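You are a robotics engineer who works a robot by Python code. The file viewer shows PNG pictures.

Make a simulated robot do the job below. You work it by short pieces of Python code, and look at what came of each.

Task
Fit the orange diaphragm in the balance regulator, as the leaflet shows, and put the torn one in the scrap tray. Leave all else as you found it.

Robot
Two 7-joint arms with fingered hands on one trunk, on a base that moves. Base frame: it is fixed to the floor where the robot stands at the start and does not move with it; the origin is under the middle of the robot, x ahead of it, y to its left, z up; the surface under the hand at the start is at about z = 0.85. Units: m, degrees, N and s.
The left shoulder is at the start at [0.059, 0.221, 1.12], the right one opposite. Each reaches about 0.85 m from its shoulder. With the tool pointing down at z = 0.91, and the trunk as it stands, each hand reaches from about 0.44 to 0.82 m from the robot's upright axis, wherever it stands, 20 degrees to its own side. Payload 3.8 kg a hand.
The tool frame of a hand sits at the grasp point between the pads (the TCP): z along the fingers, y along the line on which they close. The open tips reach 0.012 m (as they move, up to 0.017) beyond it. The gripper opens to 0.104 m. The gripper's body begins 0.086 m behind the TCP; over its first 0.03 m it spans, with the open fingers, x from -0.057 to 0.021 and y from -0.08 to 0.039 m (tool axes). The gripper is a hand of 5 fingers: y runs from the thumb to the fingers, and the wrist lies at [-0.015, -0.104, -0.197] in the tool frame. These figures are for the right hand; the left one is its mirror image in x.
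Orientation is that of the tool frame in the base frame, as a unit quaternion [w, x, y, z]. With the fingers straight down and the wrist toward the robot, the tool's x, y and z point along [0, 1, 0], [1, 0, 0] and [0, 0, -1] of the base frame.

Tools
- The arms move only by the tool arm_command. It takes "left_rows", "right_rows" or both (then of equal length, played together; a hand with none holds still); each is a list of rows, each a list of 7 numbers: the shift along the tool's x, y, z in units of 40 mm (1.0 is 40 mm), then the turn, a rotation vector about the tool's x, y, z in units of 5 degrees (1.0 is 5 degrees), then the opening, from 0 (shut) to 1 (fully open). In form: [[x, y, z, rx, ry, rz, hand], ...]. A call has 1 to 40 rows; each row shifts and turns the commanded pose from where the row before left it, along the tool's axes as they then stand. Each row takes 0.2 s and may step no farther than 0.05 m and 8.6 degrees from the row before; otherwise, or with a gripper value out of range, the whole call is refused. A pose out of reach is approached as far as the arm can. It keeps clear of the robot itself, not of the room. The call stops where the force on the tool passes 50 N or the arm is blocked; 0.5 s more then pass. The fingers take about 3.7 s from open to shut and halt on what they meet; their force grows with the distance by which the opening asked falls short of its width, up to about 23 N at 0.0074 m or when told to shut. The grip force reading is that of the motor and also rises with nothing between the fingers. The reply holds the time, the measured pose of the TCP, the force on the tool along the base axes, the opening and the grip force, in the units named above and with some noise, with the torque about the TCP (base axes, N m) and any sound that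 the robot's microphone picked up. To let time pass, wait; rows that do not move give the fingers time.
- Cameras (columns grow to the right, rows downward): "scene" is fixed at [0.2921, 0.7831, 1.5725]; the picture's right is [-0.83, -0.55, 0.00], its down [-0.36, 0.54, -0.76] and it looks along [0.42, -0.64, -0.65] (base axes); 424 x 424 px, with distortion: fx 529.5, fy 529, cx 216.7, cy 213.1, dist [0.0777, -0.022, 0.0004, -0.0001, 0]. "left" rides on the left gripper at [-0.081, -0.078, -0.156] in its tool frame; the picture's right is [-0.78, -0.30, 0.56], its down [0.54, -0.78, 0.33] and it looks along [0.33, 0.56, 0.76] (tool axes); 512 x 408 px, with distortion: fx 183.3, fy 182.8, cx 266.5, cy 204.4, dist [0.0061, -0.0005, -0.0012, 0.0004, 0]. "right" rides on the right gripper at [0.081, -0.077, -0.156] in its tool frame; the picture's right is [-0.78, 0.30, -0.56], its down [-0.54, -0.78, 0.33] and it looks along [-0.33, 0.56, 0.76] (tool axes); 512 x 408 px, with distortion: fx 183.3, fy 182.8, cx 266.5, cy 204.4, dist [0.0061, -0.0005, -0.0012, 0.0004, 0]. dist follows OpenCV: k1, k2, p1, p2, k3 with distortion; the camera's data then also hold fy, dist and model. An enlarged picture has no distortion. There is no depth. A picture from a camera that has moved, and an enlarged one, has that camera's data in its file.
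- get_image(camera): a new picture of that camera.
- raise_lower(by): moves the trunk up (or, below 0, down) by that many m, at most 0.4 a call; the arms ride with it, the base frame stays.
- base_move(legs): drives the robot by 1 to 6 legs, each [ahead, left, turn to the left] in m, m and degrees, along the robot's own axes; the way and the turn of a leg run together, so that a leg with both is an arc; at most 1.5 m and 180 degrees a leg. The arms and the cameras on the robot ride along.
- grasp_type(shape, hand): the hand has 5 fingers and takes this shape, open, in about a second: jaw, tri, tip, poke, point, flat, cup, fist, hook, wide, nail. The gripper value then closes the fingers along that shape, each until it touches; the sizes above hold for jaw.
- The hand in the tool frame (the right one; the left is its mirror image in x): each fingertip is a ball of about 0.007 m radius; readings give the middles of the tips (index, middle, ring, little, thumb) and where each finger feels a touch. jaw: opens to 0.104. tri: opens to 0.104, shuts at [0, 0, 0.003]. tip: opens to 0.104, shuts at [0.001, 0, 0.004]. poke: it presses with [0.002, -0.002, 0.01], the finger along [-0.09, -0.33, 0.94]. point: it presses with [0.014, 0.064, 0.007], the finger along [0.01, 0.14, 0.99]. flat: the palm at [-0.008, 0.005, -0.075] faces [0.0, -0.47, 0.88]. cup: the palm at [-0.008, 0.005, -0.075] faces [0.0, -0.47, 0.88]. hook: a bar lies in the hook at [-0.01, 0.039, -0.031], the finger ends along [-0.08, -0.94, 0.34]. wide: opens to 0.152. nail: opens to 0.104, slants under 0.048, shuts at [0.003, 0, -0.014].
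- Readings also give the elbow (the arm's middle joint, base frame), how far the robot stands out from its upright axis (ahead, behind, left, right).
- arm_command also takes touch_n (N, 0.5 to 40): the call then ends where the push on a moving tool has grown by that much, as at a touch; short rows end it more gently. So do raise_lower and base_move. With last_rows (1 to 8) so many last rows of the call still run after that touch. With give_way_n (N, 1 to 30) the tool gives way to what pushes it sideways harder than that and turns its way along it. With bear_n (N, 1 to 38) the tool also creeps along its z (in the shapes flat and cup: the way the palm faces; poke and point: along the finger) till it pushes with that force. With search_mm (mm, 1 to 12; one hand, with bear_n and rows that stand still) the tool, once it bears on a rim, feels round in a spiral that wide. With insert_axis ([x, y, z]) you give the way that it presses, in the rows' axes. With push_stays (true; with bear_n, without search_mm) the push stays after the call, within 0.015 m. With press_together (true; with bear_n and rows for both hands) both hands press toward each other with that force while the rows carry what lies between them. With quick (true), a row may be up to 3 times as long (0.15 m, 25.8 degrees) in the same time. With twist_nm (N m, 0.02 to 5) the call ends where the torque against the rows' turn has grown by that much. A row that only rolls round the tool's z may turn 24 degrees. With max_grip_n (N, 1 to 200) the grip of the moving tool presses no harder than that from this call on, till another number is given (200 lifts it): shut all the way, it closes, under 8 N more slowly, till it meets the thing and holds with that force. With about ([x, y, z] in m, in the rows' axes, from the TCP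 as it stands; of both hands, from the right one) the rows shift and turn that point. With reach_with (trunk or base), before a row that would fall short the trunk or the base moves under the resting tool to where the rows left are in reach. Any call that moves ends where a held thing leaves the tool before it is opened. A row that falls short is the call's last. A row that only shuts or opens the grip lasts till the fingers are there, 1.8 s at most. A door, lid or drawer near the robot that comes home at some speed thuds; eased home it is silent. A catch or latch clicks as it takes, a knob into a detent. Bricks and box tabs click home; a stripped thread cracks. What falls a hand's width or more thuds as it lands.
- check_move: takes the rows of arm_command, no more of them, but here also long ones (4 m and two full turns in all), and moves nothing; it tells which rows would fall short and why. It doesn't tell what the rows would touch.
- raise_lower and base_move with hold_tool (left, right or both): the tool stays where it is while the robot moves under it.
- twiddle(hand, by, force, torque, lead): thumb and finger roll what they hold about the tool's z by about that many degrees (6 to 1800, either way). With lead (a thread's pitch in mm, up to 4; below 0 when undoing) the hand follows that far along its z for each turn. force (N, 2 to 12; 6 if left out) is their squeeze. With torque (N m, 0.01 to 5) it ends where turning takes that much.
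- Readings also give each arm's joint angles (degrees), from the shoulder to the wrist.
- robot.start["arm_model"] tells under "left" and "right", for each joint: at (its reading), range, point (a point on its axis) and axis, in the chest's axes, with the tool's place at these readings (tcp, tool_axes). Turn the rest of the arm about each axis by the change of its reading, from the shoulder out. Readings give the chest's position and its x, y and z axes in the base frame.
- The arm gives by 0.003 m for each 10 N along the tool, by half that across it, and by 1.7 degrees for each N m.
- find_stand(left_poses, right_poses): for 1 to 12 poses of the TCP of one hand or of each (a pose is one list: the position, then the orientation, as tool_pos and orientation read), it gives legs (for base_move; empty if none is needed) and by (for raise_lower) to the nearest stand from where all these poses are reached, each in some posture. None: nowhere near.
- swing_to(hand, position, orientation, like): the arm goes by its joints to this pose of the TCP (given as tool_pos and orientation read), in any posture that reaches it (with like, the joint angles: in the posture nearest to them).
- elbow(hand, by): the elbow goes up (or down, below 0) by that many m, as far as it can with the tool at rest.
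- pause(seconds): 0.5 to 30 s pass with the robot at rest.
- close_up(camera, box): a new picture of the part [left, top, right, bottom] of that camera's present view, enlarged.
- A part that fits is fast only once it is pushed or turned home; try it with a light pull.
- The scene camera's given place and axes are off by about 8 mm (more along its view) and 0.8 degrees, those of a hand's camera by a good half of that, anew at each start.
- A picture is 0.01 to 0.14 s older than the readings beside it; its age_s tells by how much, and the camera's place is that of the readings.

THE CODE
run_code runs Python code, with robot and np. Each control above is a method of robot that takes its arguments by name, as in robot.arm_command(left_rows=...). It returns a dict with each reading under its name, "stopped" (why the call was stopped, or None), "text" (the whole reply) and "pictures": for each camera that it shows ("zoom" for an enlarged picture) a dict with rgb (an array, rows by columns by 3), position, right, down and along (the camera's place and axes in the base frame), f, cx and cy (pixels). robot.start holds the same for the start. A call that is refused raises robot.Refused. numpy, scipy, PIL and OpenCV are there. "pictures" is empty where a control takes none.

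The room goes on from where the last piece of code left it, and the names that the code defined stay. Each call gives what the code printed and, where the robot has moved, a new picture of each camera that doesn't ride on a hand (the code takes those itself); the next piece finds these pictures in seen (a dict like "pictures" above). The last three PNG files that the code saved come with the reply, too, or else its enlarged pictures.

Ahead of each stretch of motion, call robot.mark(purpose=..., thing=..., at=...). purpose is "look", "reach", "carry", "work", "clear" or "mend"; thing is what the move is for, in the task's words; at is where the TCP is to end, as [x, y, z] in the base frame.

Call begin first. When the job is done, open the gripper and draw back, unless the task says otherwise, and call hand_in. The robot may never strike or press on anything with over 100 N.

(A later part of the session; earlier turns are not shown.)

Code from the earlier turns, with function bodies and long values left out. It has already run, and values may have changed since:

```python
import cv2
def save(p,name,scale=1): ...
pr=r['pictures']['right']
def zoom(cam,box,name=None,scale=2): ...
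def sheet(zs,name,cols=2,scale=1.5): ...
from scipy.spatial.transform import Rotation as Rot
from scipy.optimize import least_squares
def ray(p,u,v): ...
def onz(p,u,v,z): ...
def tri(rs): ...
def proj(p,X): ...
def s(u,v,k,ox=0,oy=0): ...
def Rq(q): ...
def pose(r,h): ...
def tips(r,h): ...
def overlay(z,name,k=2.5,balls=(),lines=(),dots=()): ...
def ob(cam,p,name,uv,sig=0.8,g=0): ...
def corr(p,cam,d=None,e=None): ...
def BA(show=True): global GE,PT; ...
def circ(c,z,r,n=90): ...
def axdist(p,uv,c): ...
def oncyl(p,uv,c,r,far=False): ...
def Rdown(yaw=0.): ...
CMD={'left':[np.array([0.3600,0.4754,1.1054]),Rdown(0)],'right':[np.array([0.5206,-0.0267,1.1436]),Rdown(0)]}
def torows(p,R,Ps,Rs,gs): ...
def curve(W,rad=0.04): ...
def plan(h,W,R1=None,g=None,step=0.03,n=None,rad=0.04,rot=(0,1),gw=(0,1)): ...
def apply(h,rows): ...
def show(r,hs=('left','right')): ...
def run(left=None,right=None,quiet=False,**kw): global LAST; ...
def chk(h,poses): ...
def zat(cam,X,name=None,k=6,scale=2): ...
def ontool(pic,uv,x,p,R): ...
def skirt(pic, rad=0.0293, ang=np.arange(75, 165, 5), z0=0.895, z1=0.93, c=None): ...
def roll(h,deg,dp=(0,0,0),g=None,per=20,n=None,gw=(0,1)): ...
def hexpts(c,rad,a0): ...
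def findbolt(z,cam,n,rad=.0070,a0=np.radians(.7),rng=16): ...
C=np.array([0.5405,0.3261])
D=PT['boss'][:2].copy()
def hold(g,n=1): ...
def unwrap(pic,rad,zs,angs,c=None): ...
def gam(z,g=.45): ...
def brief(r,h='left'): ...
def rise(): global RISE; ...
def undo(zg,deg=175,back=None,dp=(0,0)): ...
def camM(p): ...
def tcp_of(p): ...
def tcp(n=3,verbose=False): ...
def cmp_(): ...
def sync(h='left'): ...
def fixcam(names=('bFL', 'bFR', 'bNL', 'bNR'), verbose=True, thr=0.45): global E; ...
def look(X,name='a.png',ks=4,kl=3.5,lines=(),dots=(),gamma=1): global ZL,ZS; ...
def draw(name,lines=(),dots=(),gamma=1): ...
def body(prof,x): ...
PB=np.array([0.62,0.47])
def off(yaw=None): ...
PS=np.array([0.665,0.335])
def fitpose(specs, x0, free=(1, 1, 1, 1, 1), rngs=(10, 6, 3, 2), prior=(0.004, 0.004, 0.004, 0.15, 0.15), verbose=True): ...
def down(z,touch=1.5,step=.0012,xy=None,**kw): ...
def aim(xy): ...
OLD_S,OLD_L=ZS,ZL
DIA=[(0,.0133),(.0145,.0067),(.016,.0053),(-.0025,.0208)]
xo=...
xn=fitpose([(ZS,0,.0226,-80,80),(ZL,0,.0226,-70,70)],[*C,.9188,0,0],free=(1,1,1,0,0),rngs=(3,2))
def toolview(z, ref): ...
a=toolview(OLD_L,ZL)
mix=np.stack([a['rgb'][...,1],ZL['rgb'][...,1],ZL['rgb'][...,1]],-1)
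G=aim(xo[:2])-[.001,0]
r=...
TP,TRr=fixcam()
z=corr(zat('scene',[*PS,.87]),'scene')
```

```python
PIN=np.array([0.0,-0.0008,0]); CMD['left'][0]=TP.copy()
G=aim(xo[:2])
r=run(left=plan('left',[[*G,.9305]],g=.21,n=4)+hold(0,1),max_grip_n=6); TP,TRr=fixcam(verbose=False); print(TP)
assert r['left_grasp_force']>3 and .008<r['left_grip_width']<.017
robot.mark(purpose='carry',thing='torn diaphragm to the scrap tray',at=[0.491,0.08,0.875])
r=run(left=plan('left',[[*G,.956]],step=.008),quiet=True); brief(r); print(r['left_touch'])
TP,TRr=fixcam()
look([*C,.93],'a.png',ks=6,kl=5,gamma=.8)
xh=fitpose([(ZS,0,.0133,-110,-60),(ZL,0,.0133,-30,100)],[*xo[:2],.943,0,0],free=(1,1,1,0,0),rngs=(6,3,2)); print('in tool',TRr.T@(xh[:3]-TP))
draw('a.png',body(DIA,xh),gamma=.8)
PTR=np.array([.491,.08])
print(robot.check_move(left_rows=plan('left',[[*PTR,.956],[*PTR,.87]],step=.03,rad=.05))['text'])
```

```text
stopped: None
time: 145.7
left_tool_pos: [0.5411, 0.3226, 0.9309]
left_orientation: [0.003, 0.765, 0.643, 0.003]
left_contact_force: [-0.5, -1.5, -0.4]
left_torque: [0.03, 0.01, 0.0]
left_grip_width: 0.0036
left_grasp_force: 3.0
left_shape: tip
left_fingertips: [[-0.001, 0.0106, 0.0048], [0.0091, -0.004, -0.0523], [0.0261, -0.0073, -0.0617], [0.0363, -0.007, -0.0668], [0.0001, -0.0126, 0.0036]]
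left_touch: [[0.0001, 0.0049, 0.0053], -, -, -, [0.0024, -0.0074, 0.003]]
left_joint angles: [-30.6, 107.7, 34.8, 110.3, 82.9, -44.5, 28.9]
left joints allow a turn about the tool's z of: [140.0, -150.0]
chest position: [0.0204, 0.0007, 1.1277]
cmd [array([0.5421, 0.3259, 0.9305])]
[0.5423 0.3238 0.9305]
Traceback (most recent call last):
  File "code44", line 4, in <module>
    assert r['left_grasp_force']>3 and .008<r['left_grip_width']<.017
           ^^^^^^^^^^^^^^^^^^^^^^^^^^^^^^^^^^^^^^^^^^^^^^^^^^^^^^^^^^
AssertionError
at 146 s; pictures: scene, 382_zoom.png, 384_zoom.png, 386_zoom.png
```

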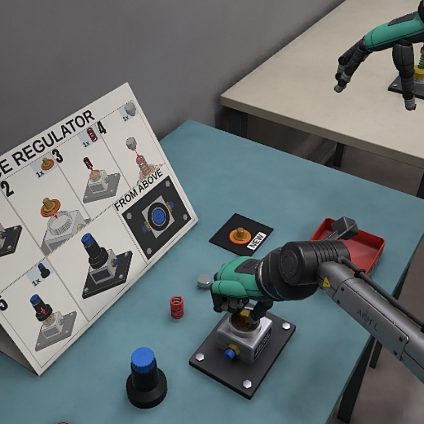

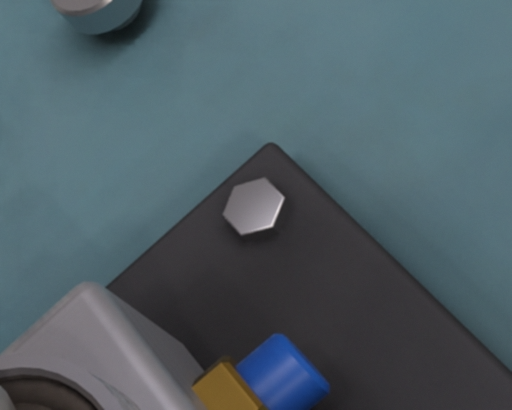

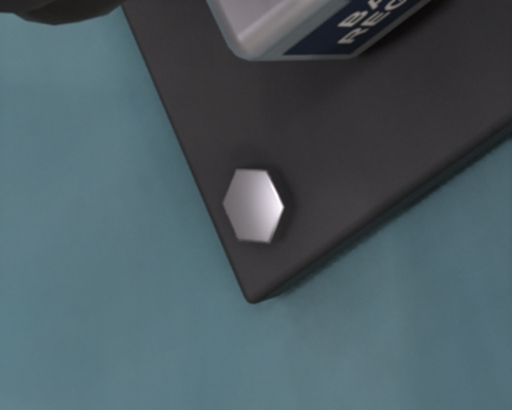

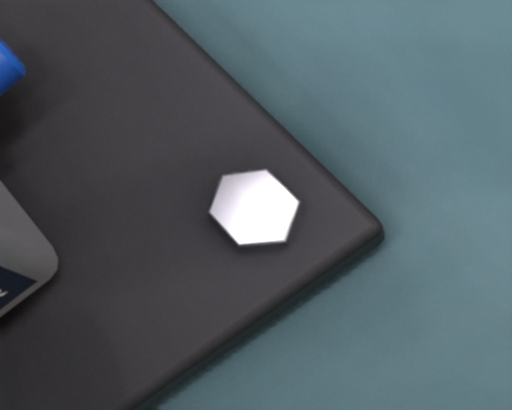

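```python
r=robot.pause(seconds=0.6); LAST=r; show(r,['left'])
TP,TRr=fixcam()
look([*C,.925],'a.png',ks=6,kl=6,gamma=.8,lines=body(DIA,xo))
```

```text
time: 146.3
left_tool_pos: [0.5411, 0.3227, 0.9309]
left_orientation: [0.003, 0.765, 0.643, 0.003]
left_contact_force: [-0.4, -1.8, 1.2]
left_mean force: [-0.7, -1.1, 0.07]
left_torque: [0.0, 0.02, 0.01]
left_grip_width: 0.0029
left_grasp_force: 3.2
left_shape: tip
left_fingertips: [[-0.001, 0.0106, 0.0048], [0.0082, -0.0048, -0.055], [0.0252, -0.0063, -0.0614], [0.0363, -0.007, -0.0668], [0.0001, -0.0126, 0.0036]]
left_touch: [[0.001, 0.0062, 0.0044], -, -, -, [0.0008, -0.0081, 0.0044]]
left_joint angles: [-30.6, 107.7, 34.8, 110.3, 82.9, -44.6, 28.9]
chest position: [0.0204, 0.0007, 1.1277]
  bFL 0.12 [-19.75  -5.75]
  bFR 0.57 [-3.5 -1. ]
  bNL 0.66 [-2.75 -2.5 ]
  bNR 0.88 [-6.25 -3.  ]
n 3 cost 1.6 E [-0.8196 -0.3388  0.0865  0.0034  0.0958 -1.0477] tcp [0.5424 0.324  0.9304] cmd [0.5421 0.3259 0.9305] read [0.5411, 0.3227, 0.9309]
at 146 s; pictures: scene, a.png
```

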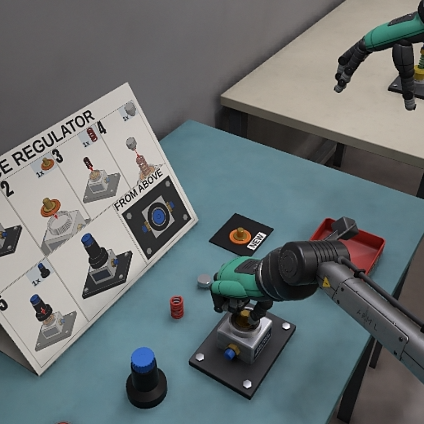

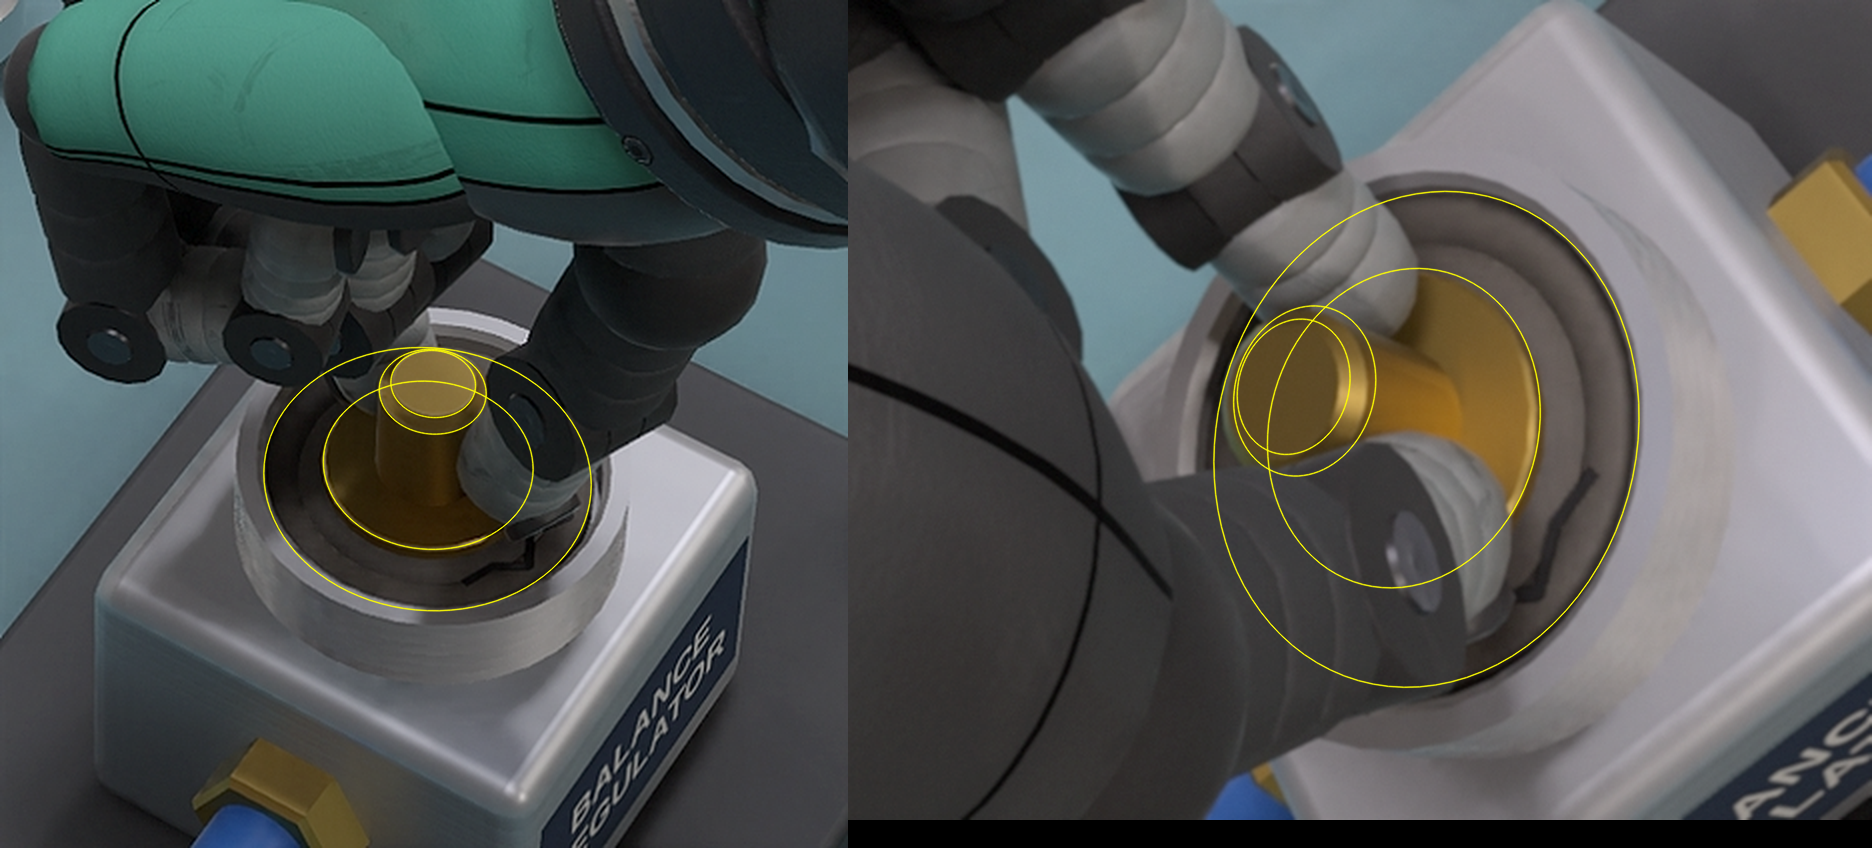

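```python
robot.mark(purpose='carry',thing='torn diaphragm to the scrap tray',at=[0.491,0.08,0.875])
CMD['left'][0]=TP.copy(); PRE=ZL
r=run(left=plan('left',[[TP[0],TP[1]+.0005,.946]],step=.005),quiet=True); show(r,['left'])
TP,TRr=fixcam()
look([*C,.935],'a.png',ks=6,kl=6,gamma=.8)
xh=fitpose([(ZS,0,.0133,-110,-60),(ZL,0,.0133,-30,100)],[*xo[:2],.933,0,0],free=(1,1,1,0,0),rngs=(6,3,2)); print('in tool',TRr.T@(xh[:3]-TP))
draw('a.png',body(DIA,xh),gamma=.8)
sheet([toolview(PRE,ZL),ZL],'b.png',scale=1.8)
PTR=np.array([.491,.08])
print(robot.check_move(left_rows=plan('left',[[*TP[:2],.965],[*PTR,.965],[*PTR,.87]],step=.03,rad=.05))['text'])
```

```text
time: 147.8
left_tool_pos: [0.5421, 0.3237, 0.946]
left_orientation: [0.003, 0.765, 0.643, 0.003]
left_contact_force: [-0.1, 1.6, -1.0]
left_torque: [0.0, 0.02, 0.0]
left_grip_width: 0.0029
left_grasp_force: 3.0
left_shape: tip
left_fingertips: [[-0.001, 0.0106, 0.0048], [0.0082, -0.0048, -0.055], [0.0252, -0.0063, -0.0614], [0.0363, -0.007, -0.0668], [0.0001, -0.0126, 0.0036]]
left_touch: [[0.0019, 0.0061, 0.004], -, -, -, [0.002, -0.0061, 0.0035]]
left_joint angles: [-29.0, 107.8, 35.5, 110.0, 84.9, -46.5, 27.6]
left joints allow a turn about the tool's z of: [140.0, -150.0]
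chest position: [0.0206, 0.0009, 1.1277]
  bFL 0.14 [-21.5  17.5]
  bFR 0.57 [ 1.   -3.75]
  bNL 0.69 [ 0.5 -3. ]
  bNR 0.9 [ 0.5 -4.5]
n 3 cost 1.2 E [-0.4027  0.5682 -0.382   0.201  -0.0152 -0.1244] tcp [0.5432 0.3245 0.9456] cmd [0.5424 0.3245 0.946 ] read [0.5421, 0.3237, 0.946]
pos [0.5425 0.3271 0.9325] tilt deg [0. 0.] med res 0.54
in tool [ 0.0025 -0.0013  0.0131]
every row is in reach
left fingertips at the last pose, as now bent (base frame): [[0.5, 0.078, 0.865], [0.488, 0.089, 0.924], [0.489, 0.106, 0.931], [0.49, 0.117, 0.937], [0.478, 0.083, 0.866]]
at 148 s; pictures: scene, a.png, b.png
```

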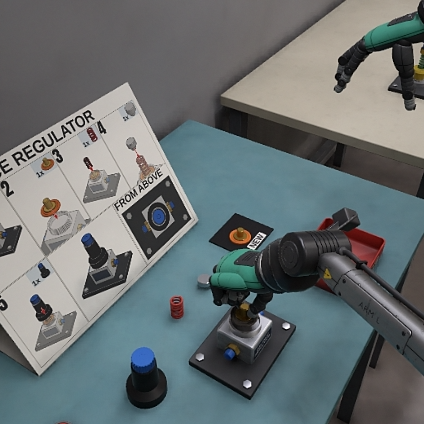

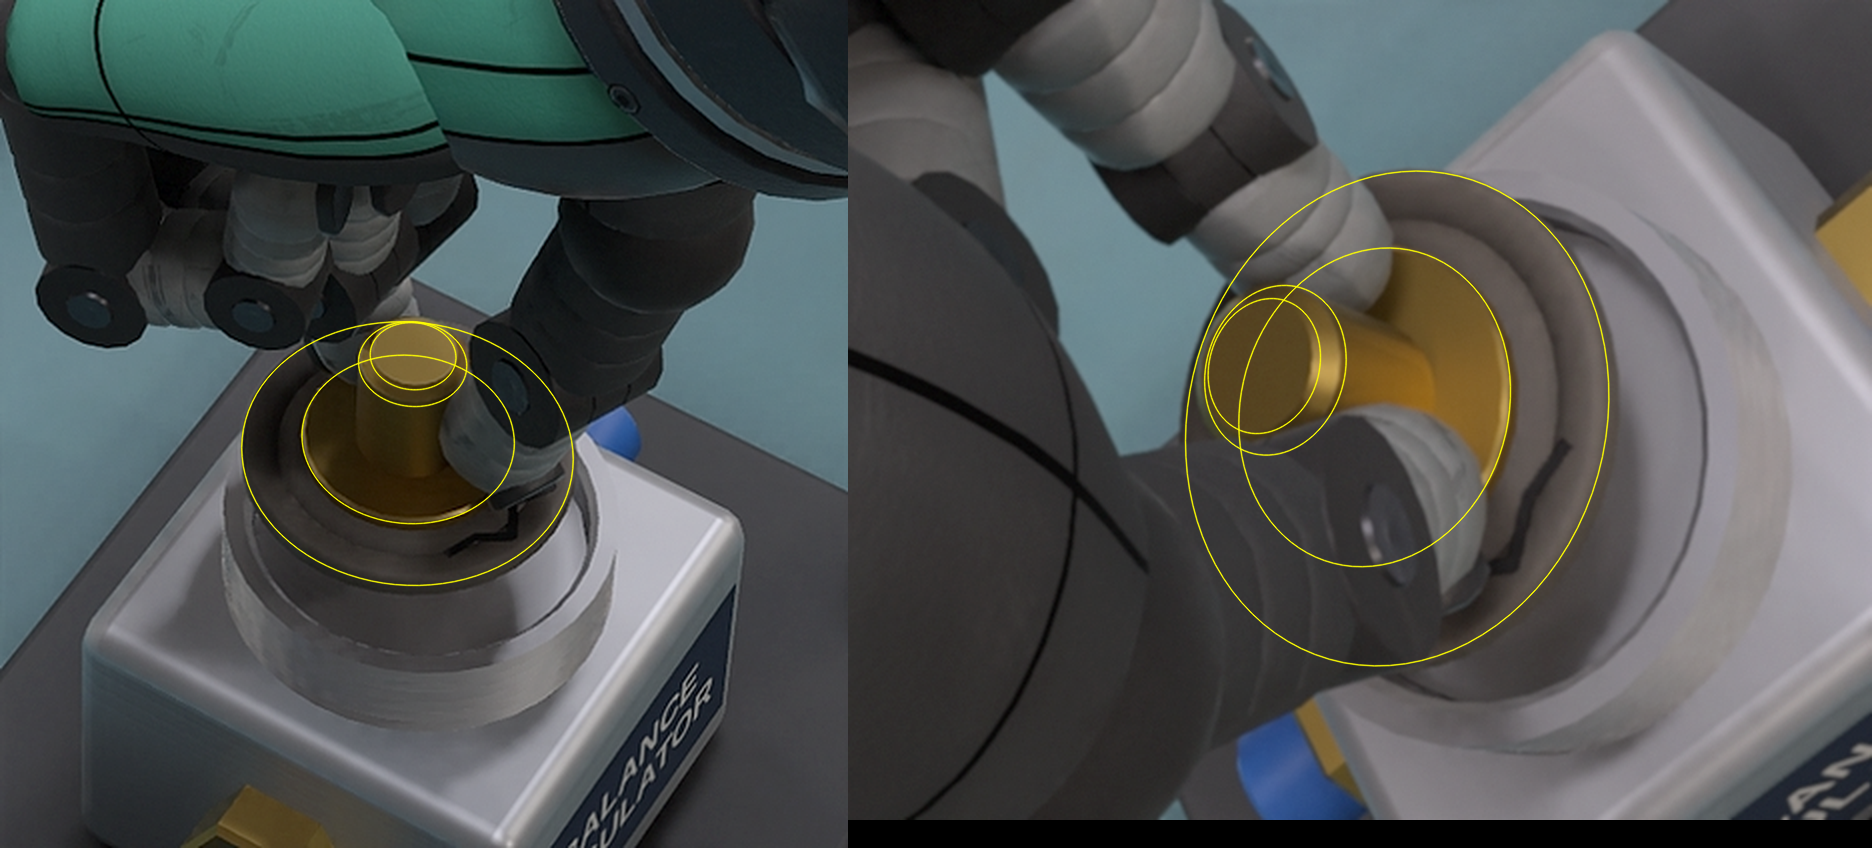

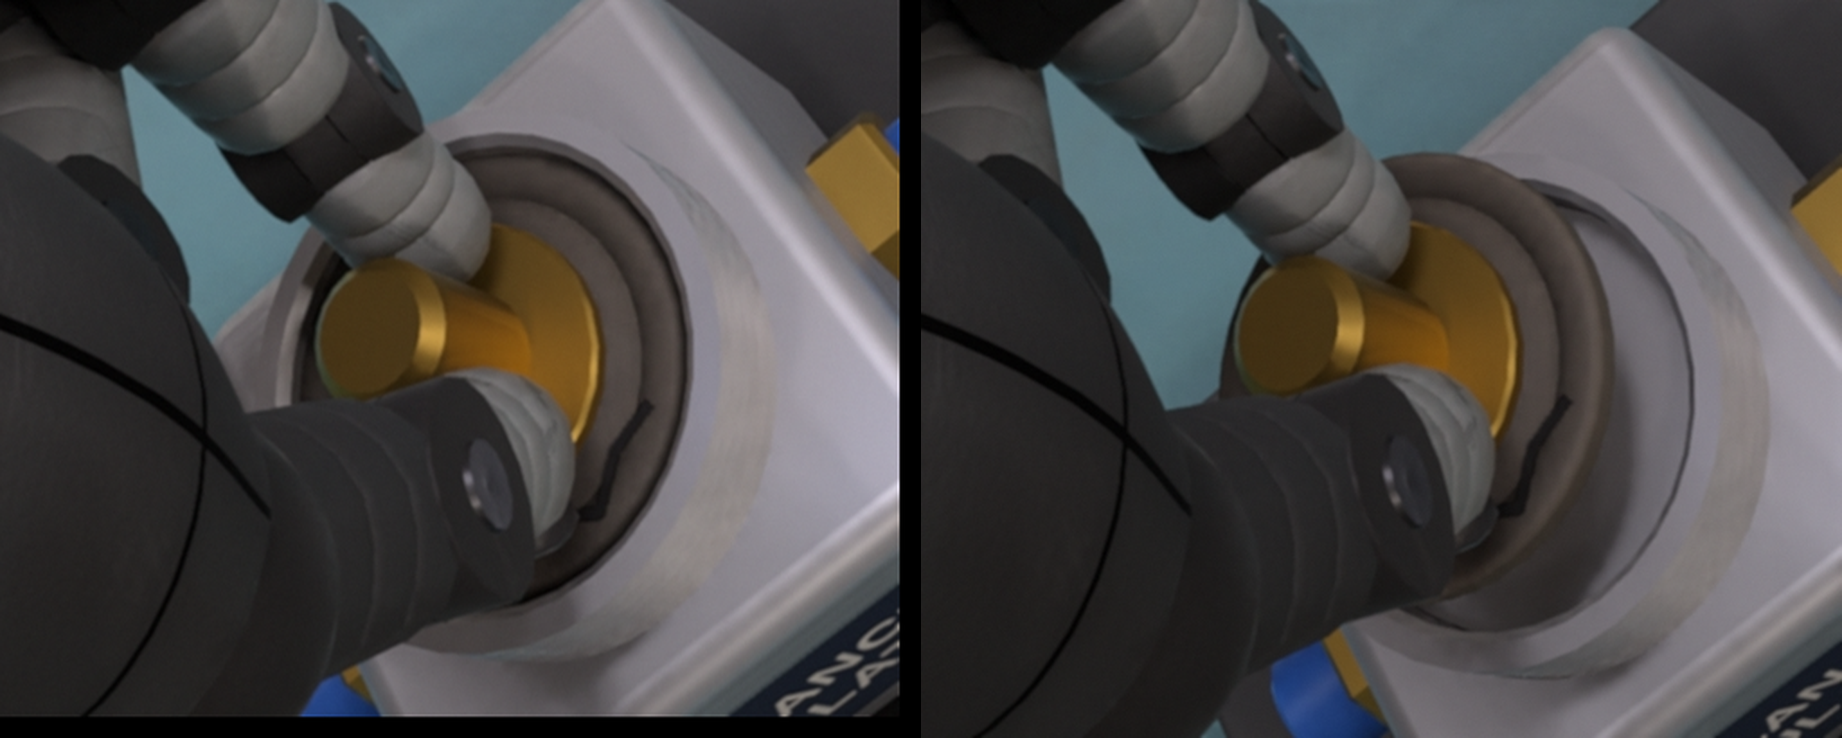

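```python
PTR=np.array([.491,.078])
rows=plan('left',[[.535,.29,.956],[*PTR,.935],[*PTR,.881]],step=.03,rad=[.03,.04])
t=robot.check_move(left_rows=rows)['text']; print(t); assert 'every row' in t
r=run(left=rows,quiet=True); brief(r)
assert not r['stopped']
r=down(.868,step=.0015)
E=np.zeros(6); look([*PTR,.865],'a.png',ks=4,kl=3,gamma=.8)
EMPTY_S=corr(zat('scene',[*C,.915],'b.png'),'scene')
```

```text
every row is in reach
left fingertips at the last pose, as now bent (base frame): [[0.5, 0.075, 0.876], [0.487, 0.087, 0.934], [0.488, 0.104, 0.942], [0.489, 0.115, 0.948], [0.478, 0.08, 0.876]]
t 151.0 None pos [0.4906, 0.078, 0.8806] F [-0.7, -0.1, -0.5] T [0.0, -0.03, -0.01] w 0.0029 gf 3.2 {}
stopped: stopped in row 8 (left hand): the force on the tool changed by as much as was asked; the commanded pose now lies on the row's line, as far along as the tool got
time: 153.0
left_tool_pos: [0.4909, 0.078, 0.8719]
left_orientation: [0.003, 0.768, 0.641, 0.004]
left_contact_force: [-0.8, 1.4, 1.3]
left_torque: [0.01, 0.02, 0.01]
left_grip_width: 0.0029
left_grasp_force: 3.6
left_shape: tip
left_fingertips: [[-0.001, 0.0106, 0.0048], [0.0082, -0.0048, -0.055], [0.0252, -0.0063, -0.0614], [0.0363, -0.007, -0.0668], [0.0001, -0.0126, 0.0036]]
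left_touch: [[0.0005, 0.0053, 0.0048], -, -, -, [0.002, -0.0069, 0.0039]]
left_joint angles: [-49.5, 143.0, 49.0, 122.7, 56.3, -50.9, 89.7]
left joints allow a turn about the tool's z of: [30.0, -30.0]
chest position: [0.0203, 0.0005, 1.1261]
stopped in row 8 (left hand): the force on the tool changed by as much as was asked; the commanded pose now lies on the row's line, as far along as the tool got
cmd [array([0.4909, 0.078 , 0.8719])]
rows 9 cmd [0.491  0.078  0.8718]
at 153 s; pictures: scene, a.png, b.png
```

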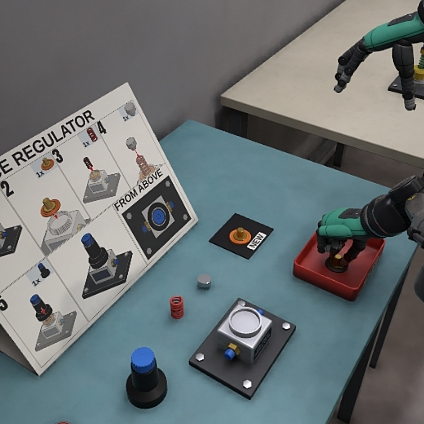

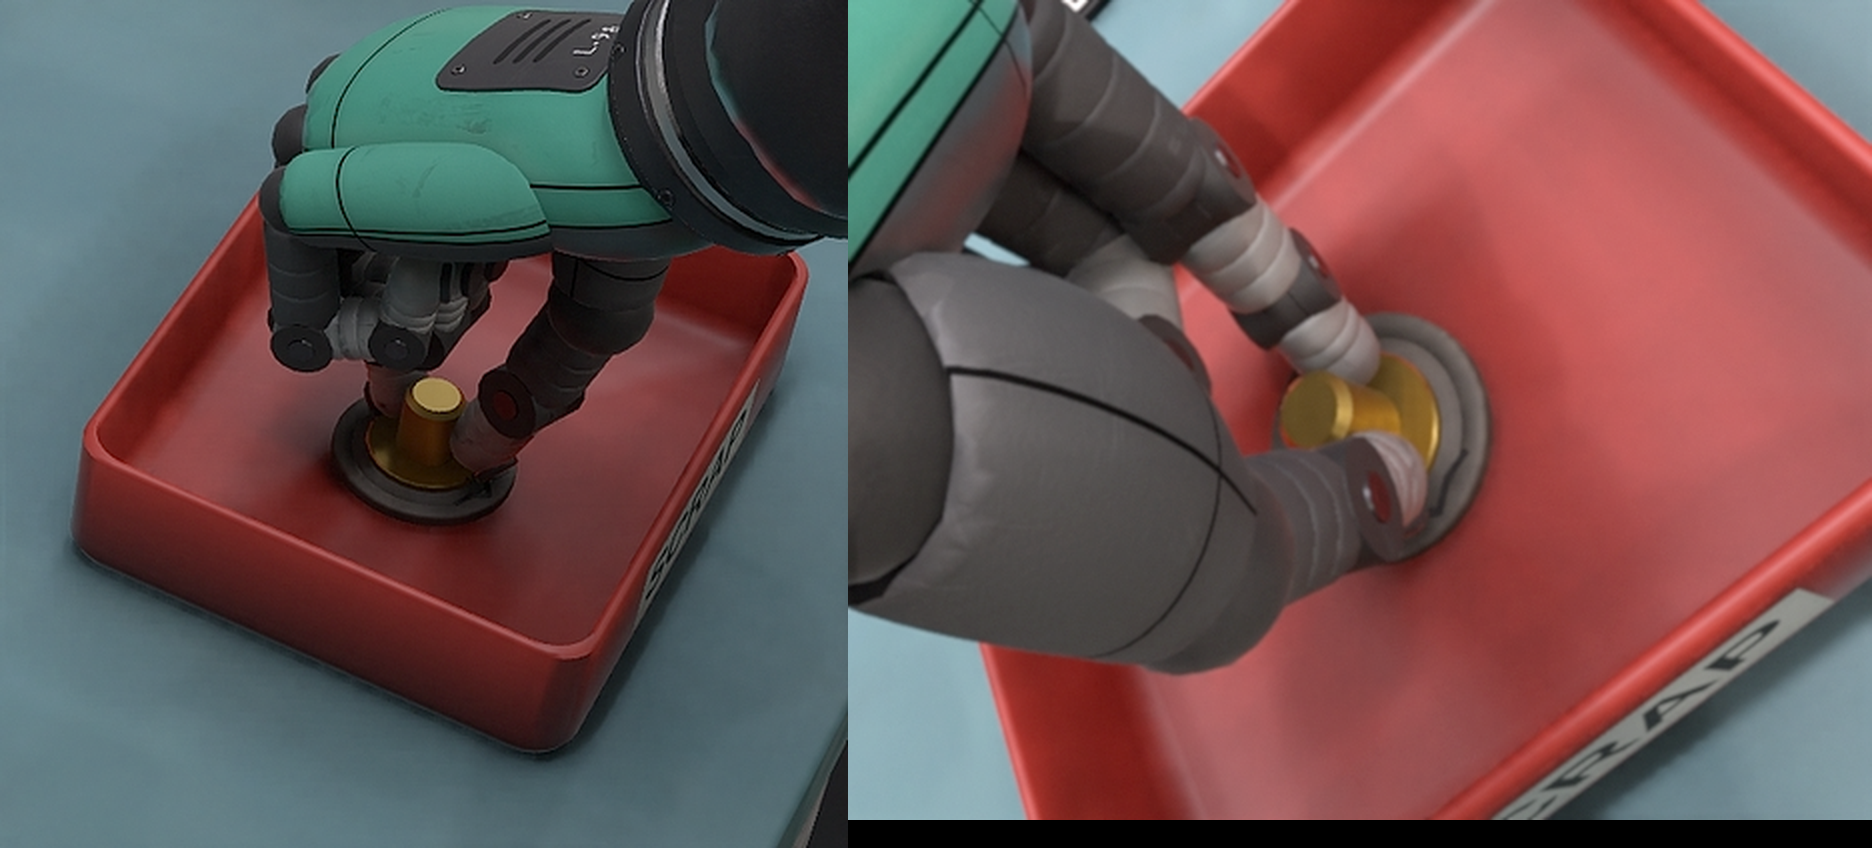

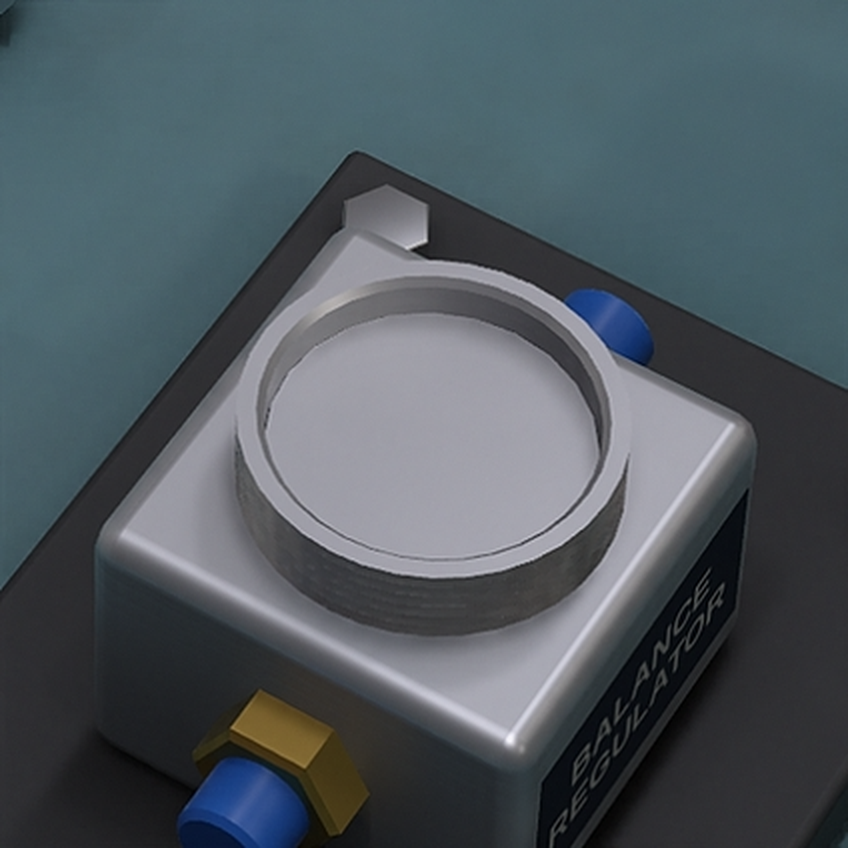

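```python
NEW_S=corr(zat('scene',[*D,.865]),'scene')
xd=fitpose([(NEW_S,0,.0133,-125,-50),(NEW_S,0,.0133,50,125)],[*D,.860,0,0],free=(1,1,0,0,0),rngs=(3,2))
xn=fitpose([(EMPTY_S,0,.025,-70,70),(EMPTY_S,0,.0226,100,260)],[*C,.9192,0,0],free=(1,1,0,0,0),rngs=(3,2))
robot.mark(purpose='clear',thing='torn diaphragm',at=[0.491,0.078,0.872])
r=run(left=hold(.27),quiet=True); brief(r)
G=aim(D)
rows=plan('left',[[*PTR,.925],[*G,.925],[*G,.885]],step=.03,rad=[.03,.03])+hold(.27,2)
t=robot.check_move(left_rows=rows)['text']; print(t); assert 'every row' in t
robot.mark(purpose='reach',thing='orange diaphragm',at=[float(D[0]),float(D[1]),0.873])
r=run(left=rows); E=np.zeros(6); print(tcp(1)[0])
look([*D,.87],'a.png',ks=6,kl=5,gamma=.8,lines=body(DIA,xd))
```

```text
pos [0.6768 0.1169 0.86  ] tilt deg [0. 0.] med res 0.71
pos [0.5401 0.3268 0.9192] tilt deg [0. 0.] med res 0.21
t 154.7 None pos [0.491, 0.0779, 0.8715] F [-0.18, -0.03, 0.29] T [-0.01, 0.0, 0.0] w 0.0273 gf 0.1 {}
left hand would fall short: row 10, 11 (row 10: joint 1, 2 at its end (1 is at the shoulder); short by 0.013 m and 0.0 degrees; another posture of the arm reaches the last pose; with reach_with the robot looks for a place from which the rows are in reach)
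left fingertips at the last pose, as now bent (base frame): [[0.699, 0.113, 0.883], [0.674, 0.125, 0.935], [0.674, 0.142, 0.943], [0.675, 0.155, 0.949], [0.655, 0.121, 0.884]]
Traceback (most recent call last):
  File "code48", line 8, in <module>
    t=robot.check_move(left_rows=rows)['text']; print(t); assert 'every row' in t
                                                                 ^^^^^^^^^^^^^^^^
AssertionError
at 155 s; pictures: scene, 431_zoom.png
```

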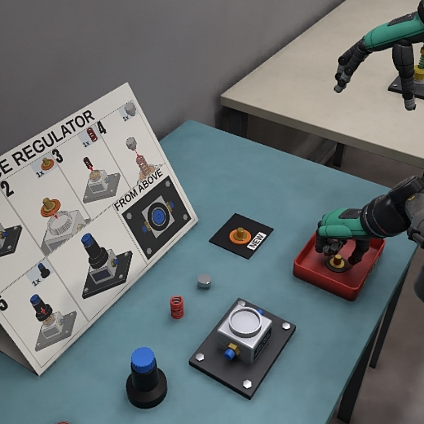

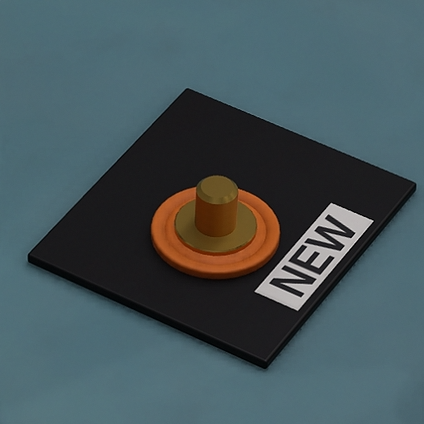

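```python
for y in (10,-25,-40,-55):
    rows=plan('left',[[*PTR,.925],[*G,.925],[*G,.871]],R1=Rdown(y),step=.03,rad=[.03,.03],rot=(.1,.85))
    print(y,robot.check_move(left_rows=rows)['text'].split('\n')[0])
AM=robot.start['arm_model']['left']
def fk(q,r=None):
    r=LAST if r is None else r
    R=np.eye(3); t=np.zeros(3); el=None
    for i in range(7):
        if i==3: el=R@np.array(AM['point'][3])+t
        Ri=Rot.from_rotvec(np.array(AM['axis'][i])*np.radians(q[i]-AM['at'][i])).as_matrix(); pt=np.array(AM['point'][i])
        t=R@(pt-Ri@pt)+t; R=R@Ri
    Cm=np.array(r['chest axes']).T; c=np.array(r['chest position'])
    return c+Cm@(R@np.array(AM['tcp'])+t),Cm@R@np.array(AM['tool_axes']).T,c+Cm@el
print(fk(LAST['left_joint angles']),LAST['left_elbow'])
def ik(p,R,q0,j3):
    f=lambda q:np.r_[(fk(q)[0]-p)*1000,np.degrees(Rot.from_matrix(R.T@fk(q)[1]).as_rotvec())*3,q[2]-j3]
    so=least_squares(f,q0); return so.x,so.cost
for P_ in ([*PTR,.872],[*G,.872]):
  for j3 in (55,45,30,15,0,-15):
    q,c=ik(np.array(P_),Rdown(-10),LAST['left_joint angles'],j3); print(np.round(q,1),round(c,2),fk(q)[2])
```

```text
10 left hand would fall short: row 9, 10, 11, 13 (row 9: joint 1, 2 at its end (1 is at the shoulder); short by 0.01 m and 1.0 degrees; another posture of the arm reaches the last pose; with reach_with the robot looks for a place from which the rows are in reach)
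-25 left hand would fall short: row 11, 13 (row 11: joint 1, 2 at its end (1 is at the shoulder); short by 0.023 m and 0.0 degrees; another posture of the arm reaches the last pose; with reach_with the robot looks for a place from which the rows are in reach)
-40 left hand would fall short: row 10, 11, 13 (row 10: joint 1, 2 at its end (1 is at the shoulder); short by 0.006 m and 1.0 degrees; another posture of the arm reaches the last pose; with reach_with the robot looks for a place from which the rows are in reach)
-55 left hand would fall short: row 10, 11, 13 (row 10: joint 1, 2 at its end (1 is at the shoulder); short by 0.017 m and 4.0 degrees; another posture of the arm reaches the last pose; with reach_with the robot looks for a place from which the rows are in reach)
(array([0.4907, 0.0784, 0.8725]), array([[ 0.1786,  0.9838,  0.0066],
       [ 0.9839, -0.1787, -0.0003],
       [ 0.001 ,  0.0065, -0.9999]]), array([0.2818, 0.3793, 1.2282])) [0.2819, 0.3774, 1.2252]
[-55.1 139.9  55.  122.2  55.7 -55.1  86.2] 0.0 [0.2834 0.3911 1.2047]
[-45.7 146.2  45.  122.2  57.8 -47.7  92.4] 0.0 [0.2813 0.3665 1.2455]
[-32.1 162.3  30.  122.2  58.6 -32.  107.4] 0.0 [0.2679 0.2961 1.3122]
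[-20.1 191.7  15.  122.2  17.9 -11.3 170.8] 0.0 [0.2267 0.1549 1.3513]
[-14.2 231.1  -0.  122.2 -58.5 -31.4 275.6] 0.0 [ 0.1615 -0.0057  1.2747]
[-20.1 252.6 -15.  122.2 -57.7 -48.2 291.7] 0.0 [ 0.1318 -0.0547  1.1871]
[-63.5 153.4  55.   76.2  83.2 -38.9  48.8] 0.0 [0.3252 0.3303 1.1806]
[-58.  157.7  45.   76.2  91.  -33.1  49.3] 0.0 [0.3251 0.313  1.2045]
[-51.  166.3  30.   76.2 107.7 -23.4  45.9] 0.0 [0.3231 0.276  1.2365]
[-46.3 177.6  15.   76.2 141.3 -14.3  26.7] 0.0 [0.3183 0.2261 1.2579]
[-44.7 190.3  -0.   76.2 206.3 -12.9 -23.4] 0.0 [0.3108 0.1692 1.2618]
[-46.4 202.5 -15.   76.1  66.9  21.2 130.5] 0.0 [0.3022 0.1168 1.2471]
at 155 s; pictures: scene
```

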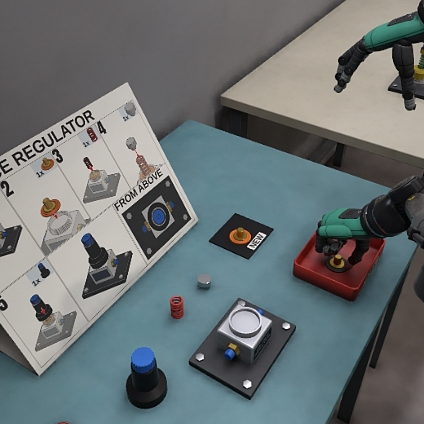

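```python
lo_,hi_=np.array(AM['range']).T
def margin(P_,yaw,dz,q0=None):
    best=(-99,None); q=np.array(LAST['left_joint angles'] if q0 is None else q0)
    for j3 in range(40,95,5):
        q,c=ik(np.array(P_)+[0,0,-dz],Rdown(yaw),q,j3); m=min((q-lo_).min(),(hi_-q).min())
        if c<.1 and m>best[0]: best=(round(m,1),np.round(q))
    return best
for dz in (0,-.04,-.08):
    for yaw in (-10,-30,-50): print(dz,yaw,margin([*G,.872],yaw,dz))
for dz in (-.04,-.08):
    print(dz,margin([*C,1.06],-10,dz),margin([*C,.975],85,dz,[-39,138,43,97,88,-93,127]),margin([*C,.975],-90,dz,[-52,123,54,70,145,-80,-87]))
qd=Rot.from_matrix(Rdown(-25)).as_quat()[[3,0,1,2]].tolist()
print(robot.find_stand(left_poses=[[*map(float,G),.872]+qd])['text'])
```

```text
0 -10 (np.float64(-3.5), array([-70., 150.,  65.,  76.,  77., -44.,  47.]))
0 -30 (np.float64(-3.4), array([-68., 150.,  60.,  71., 103., -35.,  10.]))
0 -50 (np.float64(-5.8), array([-70., 153.,  60.,  61., -48.,  40., 146.]))
-0.04 -10 (np.float64(-2.1), array([-68., 149.,  70.,  77.,  78., -50.,  44.]))
-0.04 -30 (np.float64(-1.7), array([-66., 149.,  65.,  72., 101., -41.,   9.]))
-0.04 -50 (np.float64(-4.2), array([-68., 151.,  65.,  62., -53.,  45., 150.]))
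-0.08 -10 (np.float64(-1.1), array([-67., 148.,  75.,  77.,  79., -55.,  41.]))
-0.08 -30 (np.float64(-0.8), array([-65., 148.,  70.,  72., 101., -47.,   9.]))
-0.08 -50 (np.float64(-3.0), array([-69., 150.,  75.,  62., 118., -52., -26.]))
-0.04 (np.float64(36.1), array([-30., 110.,  60., 101.,  97., -69.,  20.])) (np.float64(11.6), array([ -42.,  135.,   55.,   94.,   85., -103.,  123.])) (np.float64(18.0), array([-48., 125.,  55.,  69., 146., -85., -84.]))
-0.08 (np.float64(34.1), array([-30., 113.,  65.,  96.,  99., -74.,  18.])) (np.float64(9.1), array([ -38.,  137.,   55.,   91.,   87., -106.,  119.])) (np.float64(18.8), array([-47., 126.,  60.,  65., 145., -90., -81.]))
legs: []
by: -0.1
at 155 s; pictures: scene
```

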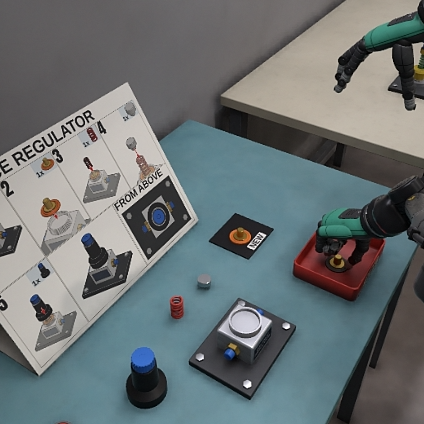

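```python
def Rlean(yaw,lean): return Rdown(yaw)@Rot.from_euler('y',-lean,degrees=True).as_matrix()
def marginR(P_,R,q0=None):
    best=(-99,None); q=np.array(LAST['left_joint angles'] if q0 is None else q0)
    for j3 in range(20,95,5):
        q,c=ik(np.array(P_),R,q,j3); m=min((q-lo_).min(),(hi_-q).min())
        if c<.1 and m>best[0]: best=(round(float(m),1),np.round(q))
    return best
print(Rlean(-10,15)@[.015,-.104,-.197])
for yaw in (-10,-20):
  for lean in (10,14,18):
    rows=plan('left',[[*PTR,.925],[*G,.925],[*G,.871]],R1=Rlean(yaw,lean),step=.03,rad=[.03,.03],rot=(.1,.7))
    print(yaw,lean,marginR([*G,.872],Rlean(yaw,lean),[-58,140,50,76,90,-40,35]),robot.check_move(left_rows=rows)['text'])
```

```text
[-0.0911  0.0825  0.1864]
-10 10 (-1.4, array([-67., 148.,  60.,  75.,  91., -35.,  41.])) left hand would fall short: row 12 (row 12: joint 1, 2 at its end (1 is at the shoulder); short by 0.015 m and 0.0 degrees; another posture of the arm reaches the last pose; with reach_with the robot looks for a place from which the rows are in reach)
left fingertips at the last pose, as now bent (base frame): [[0.699, 0.112, 0.869], [0.676, 0.133, 0.918], [0.676, 0.151, 0.924], [0.677, 0.164, 0.927], [0.655, 0.12, 0.87]]
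-10 14 (-1.8, array([-65., 149.,  55.,  74., 101., -30.,  37.])) left hand would fall short: row 13 (row 13: joint 1, 2 at its end (1 is at the shoulder); short by 0.007 m and 0.0 degrees; another posture of the arm reaches the last pose; with reach_with the robot looks for a place from which the rows are in reach)
left fingertips at the last pose, as now bent (base frame): [[0.699, 0.112, 0.869], [0.676, 0.136, 0.917], [0.676, 0.154, 0.921], [0.678, 0.168, 0.924], [0.655, 0.12, 0.87]]
-10 18 (-0.7, array([-66., 148.,  55.,  74., 109., -28.,  31.])) every row is in reach
left fingertips at the last pose, as now bent (base frame): [[0.699, 0.111, 0.869], [0.677, 0.139, 0.916], [0.677, 0.157, 0.919], [0.679, 0.171, 0.92], [0.655, 0.12, 0.87]]
-20 10 (-2.2, array([-68., 149.,  60.,  71., 107., -33.,  18.])) left hand would fall short: row 11, 12 (row 11: joint 1, 2 at its end (1 is at the shoulder); short by 0.009 m and 0.0 degrees; another posture of the arm reaches the last pose; with reach_with the robot looks for a place from which the rows are in reach)
left fingertips at the last pose, as now bent (base frame): [[0.698, 0.108, 0.869], [0.679, 0.133, 0.919], [0.682, 0.15, 0.924], [0.685, 0.164, 0.928], [0.656, 0.124, 0.87]]
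-20 14 (-2.7, array([-66., 150.,  55.,  69., 121., -30.,  10.])) left hand would fall short: row 11, 12 (row 11: joint 1, 2 at its end (1 is at the shoulder); short by 0.006 m and 0.0 degrees; another posture of the arm reaches the last pose; with reach_with the robot looks for a place from which the rows are in reach)
left fingertips at the last pose, as now bent (base frame): [[0.697, 0.108, 0.869], [0.68, 0.136, 0.917], [0.683, 0.153, 0.921], [0.687, 0.167, 0.924], [0.656, 0.123, 0.87]]
-20 18 (-2.3, array([-67., 149.,  55.,  67., 130., -30.,   3.])) left hand would fall short: row 11, 12 (row 11: joint 1, 2 at its end (1 is at the shoulder); short by 0.006 m and 0.0 degrees; another posture of the arm reaches the last pose; with reach_with the robot looks for a place from which the rows are in reach)
left fingertips at the last pose, as now bent (base frame): [[0.697, 0.108, 0.869], [0.681, 0.139, 0.916], [0.684, 0.157, 0.919], [0.688, 0.17, 0.92], [0.656, 0.123, 0.87]]
at 155 s; pictures: scene
```

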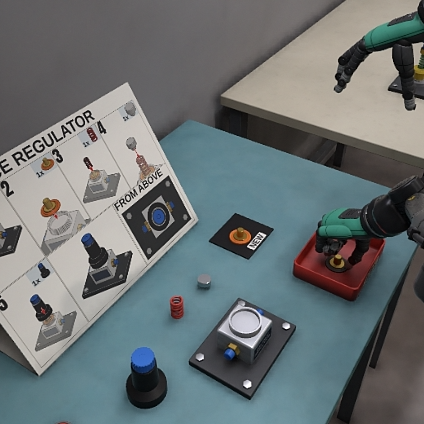

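```python
q0=[-58,140,50,76,90,-40,35]
for yaw in (0,15,30):
    print(yaw,[(lean,marginR([*G,.872],Rlean(yaw,lean),q0)[0]) for lean in (15,25)])
for sh in ((0,-.06),(0,-.08),(0,-.10),(.02,-.07)):
    s_=np.r_[sh,0]
    print(sh,'new',marginR(np.r_[G,.872]-s_,Rdown(-10),q0),'bonnet',marginR(np.r_[PB,.92]-s_,Rdown(-10),[-52,114,50,71,113,-43,-13]))
    print('    screw',marginR(np.r_[C,.972]-s_,Rdown(85),[-39,138,43,97,88,-93,127]),marginR(np.r_[C,.972]-s_,Rdown(-90),[-52,123,54,70,145,-80,-87]),'spring',marginR(np.r_[PS,.88]-s_,Rdown(-10),q0))
```

```text
0 [(15, -1.4), (25, 0.3)]
15 [(15, -1.8), (25, 1.3)]
30 [(15, -4.1), (25, -1.5)]
(0, -0.06) new (1.5, array([-63., 146.,  55.,  78.,  85., -38.,  41.])) bonnet (18.6, array([-47., 122.,  30.,  57., 144., -42., -36.]))
    screw (17.7, array([-44., 128.,  50.,  95.,  79., -97., 119.])) (14.4, array([-52., 124.,  50.,  60., 148., -87., -95.])) spring (13.1, array([-51., 134.,  30.,  68., 134., -29., -13.]))
(0, -0.08) new (2.7, array([-63., 143.,  55.,  78.,  86., -37.,  38.])) bonnet (14.7, array([-50., 123.,  30.,  51., 149., -45., -41.]))
    screw (19.4, array([-40., 128.,  45.,  94.,  79., -94., 117.])) (13.1, array([-53., 125.,  50.,  56., 149., -90., -98.])) spring (13.6, array([-52., 133.,  30.,  65., 138., -30., -18.]))
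(0, -0.1) new (4.4, array([-61., 143.,  50.,  78.,  91., -34.,  34.])) bonnet (10.3, array([-56., 124.,  35.,  44., 151., -48., -45.]))
    screw (21.0, array([-40., 125.,  45.,  93.,  78., -94., 115.])) (11.5, array([ -55.,  126.,   50.,   50.,  150.,  -92., -101.])) spring (12.3, array([-54., 133.,  30.,  61., 143., -32., -24.]))
(0.02, -0.07) new (4.2, array([-59., 143.,  50.,  84.,  84., -36.,  45.])) bonnet (22.3, array([-44., 117.,  30.,  62., 138., -43., -34.]))
    screw (19.7, array([-35., 127.,  40., 100.,  82., -94., 120.])) (17.0, array([-49., 119.,  50.,  65., 145., -87., -94.])) spring (17.5, array([-48., 129.,  30.,  73., 127., -29., -10.]))
at 155 s; pictures: none, as the robot has not moved
```

```python
AM=robot.start['arm_model']['right']
for yaw in (20,40,60,80):
    best=(-99,None); q=np.array([90,-10,-50,60,-116,80,-90.])
    for j3 in range(-20,-130,-10):
        q,c=ik(np.r_[C,.93],Rdown(yaw),q,j3); m=min((q-lo_).min(),(hi_-q).min())
        if c<.1 and m>best[0]: best=(round(float(m),1),np.round(q))
    print('right',yaw,best)
AM=robot.start['arm_model']['left']
for sh,tu in (((.03,-.08),0),((.03,-.10),0),((.04,-.10),0),((0,0),-8),((0,0),-12),((0,0),-15)):
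    T=lambda P_: Rot.from_euler('z',-tu,degrees=True).as_matrix()@(np.array(P_)-np.r_[sh,0])
    print(sh,tu,'new',marginR(T([*G,.872]),Rdown(-10-tu),q0),marginR(T([*G,.872]),Rdown(-25-tu),q0)[0],'bonnet',marginR(T([*PB,.92]),Rdown(-10-tu),[-52,114,50,71,113,-43,-13])[0],
      'screw',marginR(T([*C,.972]),Rdown(85),[-39,138,43,97,88,-93,127])[0],marginR(T([*C,.972]),Rdown(-90),[-52,123,54,70,145,-80,-87])[0],'spring',marginR(T([*PS,.88]),Rdown(-10-tu),q0)[0])
print(LAST['stands out'])
pr2=robot.get_image(camera='right')['pictures']['right']; save(pr2,'a.png',2)
save(robot.get_image(camera='left')['pictures']['left'],'b.png',2)
R0=corr(pr,'right'); print([onz(R0,*s(*uv,2),zz) for uv,zz in (((110,668),.25),((300,715),.25),((328,760),.25),((490,670),.03),((572,700),.03))])
```

```text
right 20 (-99, None)
right 40 (-18.9, array([ 101.,  -42.,  -90.,   13., -100.,   55., -162.]))
right 60 (-99, None)
right 80 (-99, None)
(0.03, -0.08) 0 new (7.1, array([-58., 140.,  50.,  87.,  82., -36.,  45.])) 6.9 bonnet 23.6 screw 20.5 18.0 spring 18.8
(0.03, -0.1) 0 new (7.8, array([-58., 137.,  50.,  87.,  83., -36.,  42.])) 8.4 bonnet 20.7 screw 22.6 16.9 spring 19.1
(0.04, -0.1) 0 new (9.2, array([-54., 138.,  45.,  90.,  83., -33.,  45.])) 10.2 bonnet 23.5 screw 22.6 18.6 spring 21.5
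(0, 0) -8 new (6.4, array([-58., 141.,  50.,  86.,  77., -39.,  55.])) 7.0 bonnet 42.7 screw 20.4 21.3 spring 24.5
(0, 0) -12 new (11.9, array([-54., 135.,  45.,  91.,  75., -39.,  58.])) 11.7 bonnet 57.5 screw 23.8 25.1 spring 32.3
(0, 0) -15 new (15.7, array([-50., 131.,  40.,  94.,  74., -38.,  60.])) 15.7 bonnet 52.2 screw 16.2 23.7 spring 38.4
[0.596, 0.316, 0.45, 0.384]
[array([0.237 , 0.1705, 0.25  ]), array([ 0.2384, -0.16  ,  0.25  ]), array([ 0.1838, -0.2535,  0.25  ]), array([ 0.41  , -0.6824,  0.03  ]), array([ 0.4092, -1.0381,  0.03  ])]
at 155 s; pictures: a.png, b.png
```

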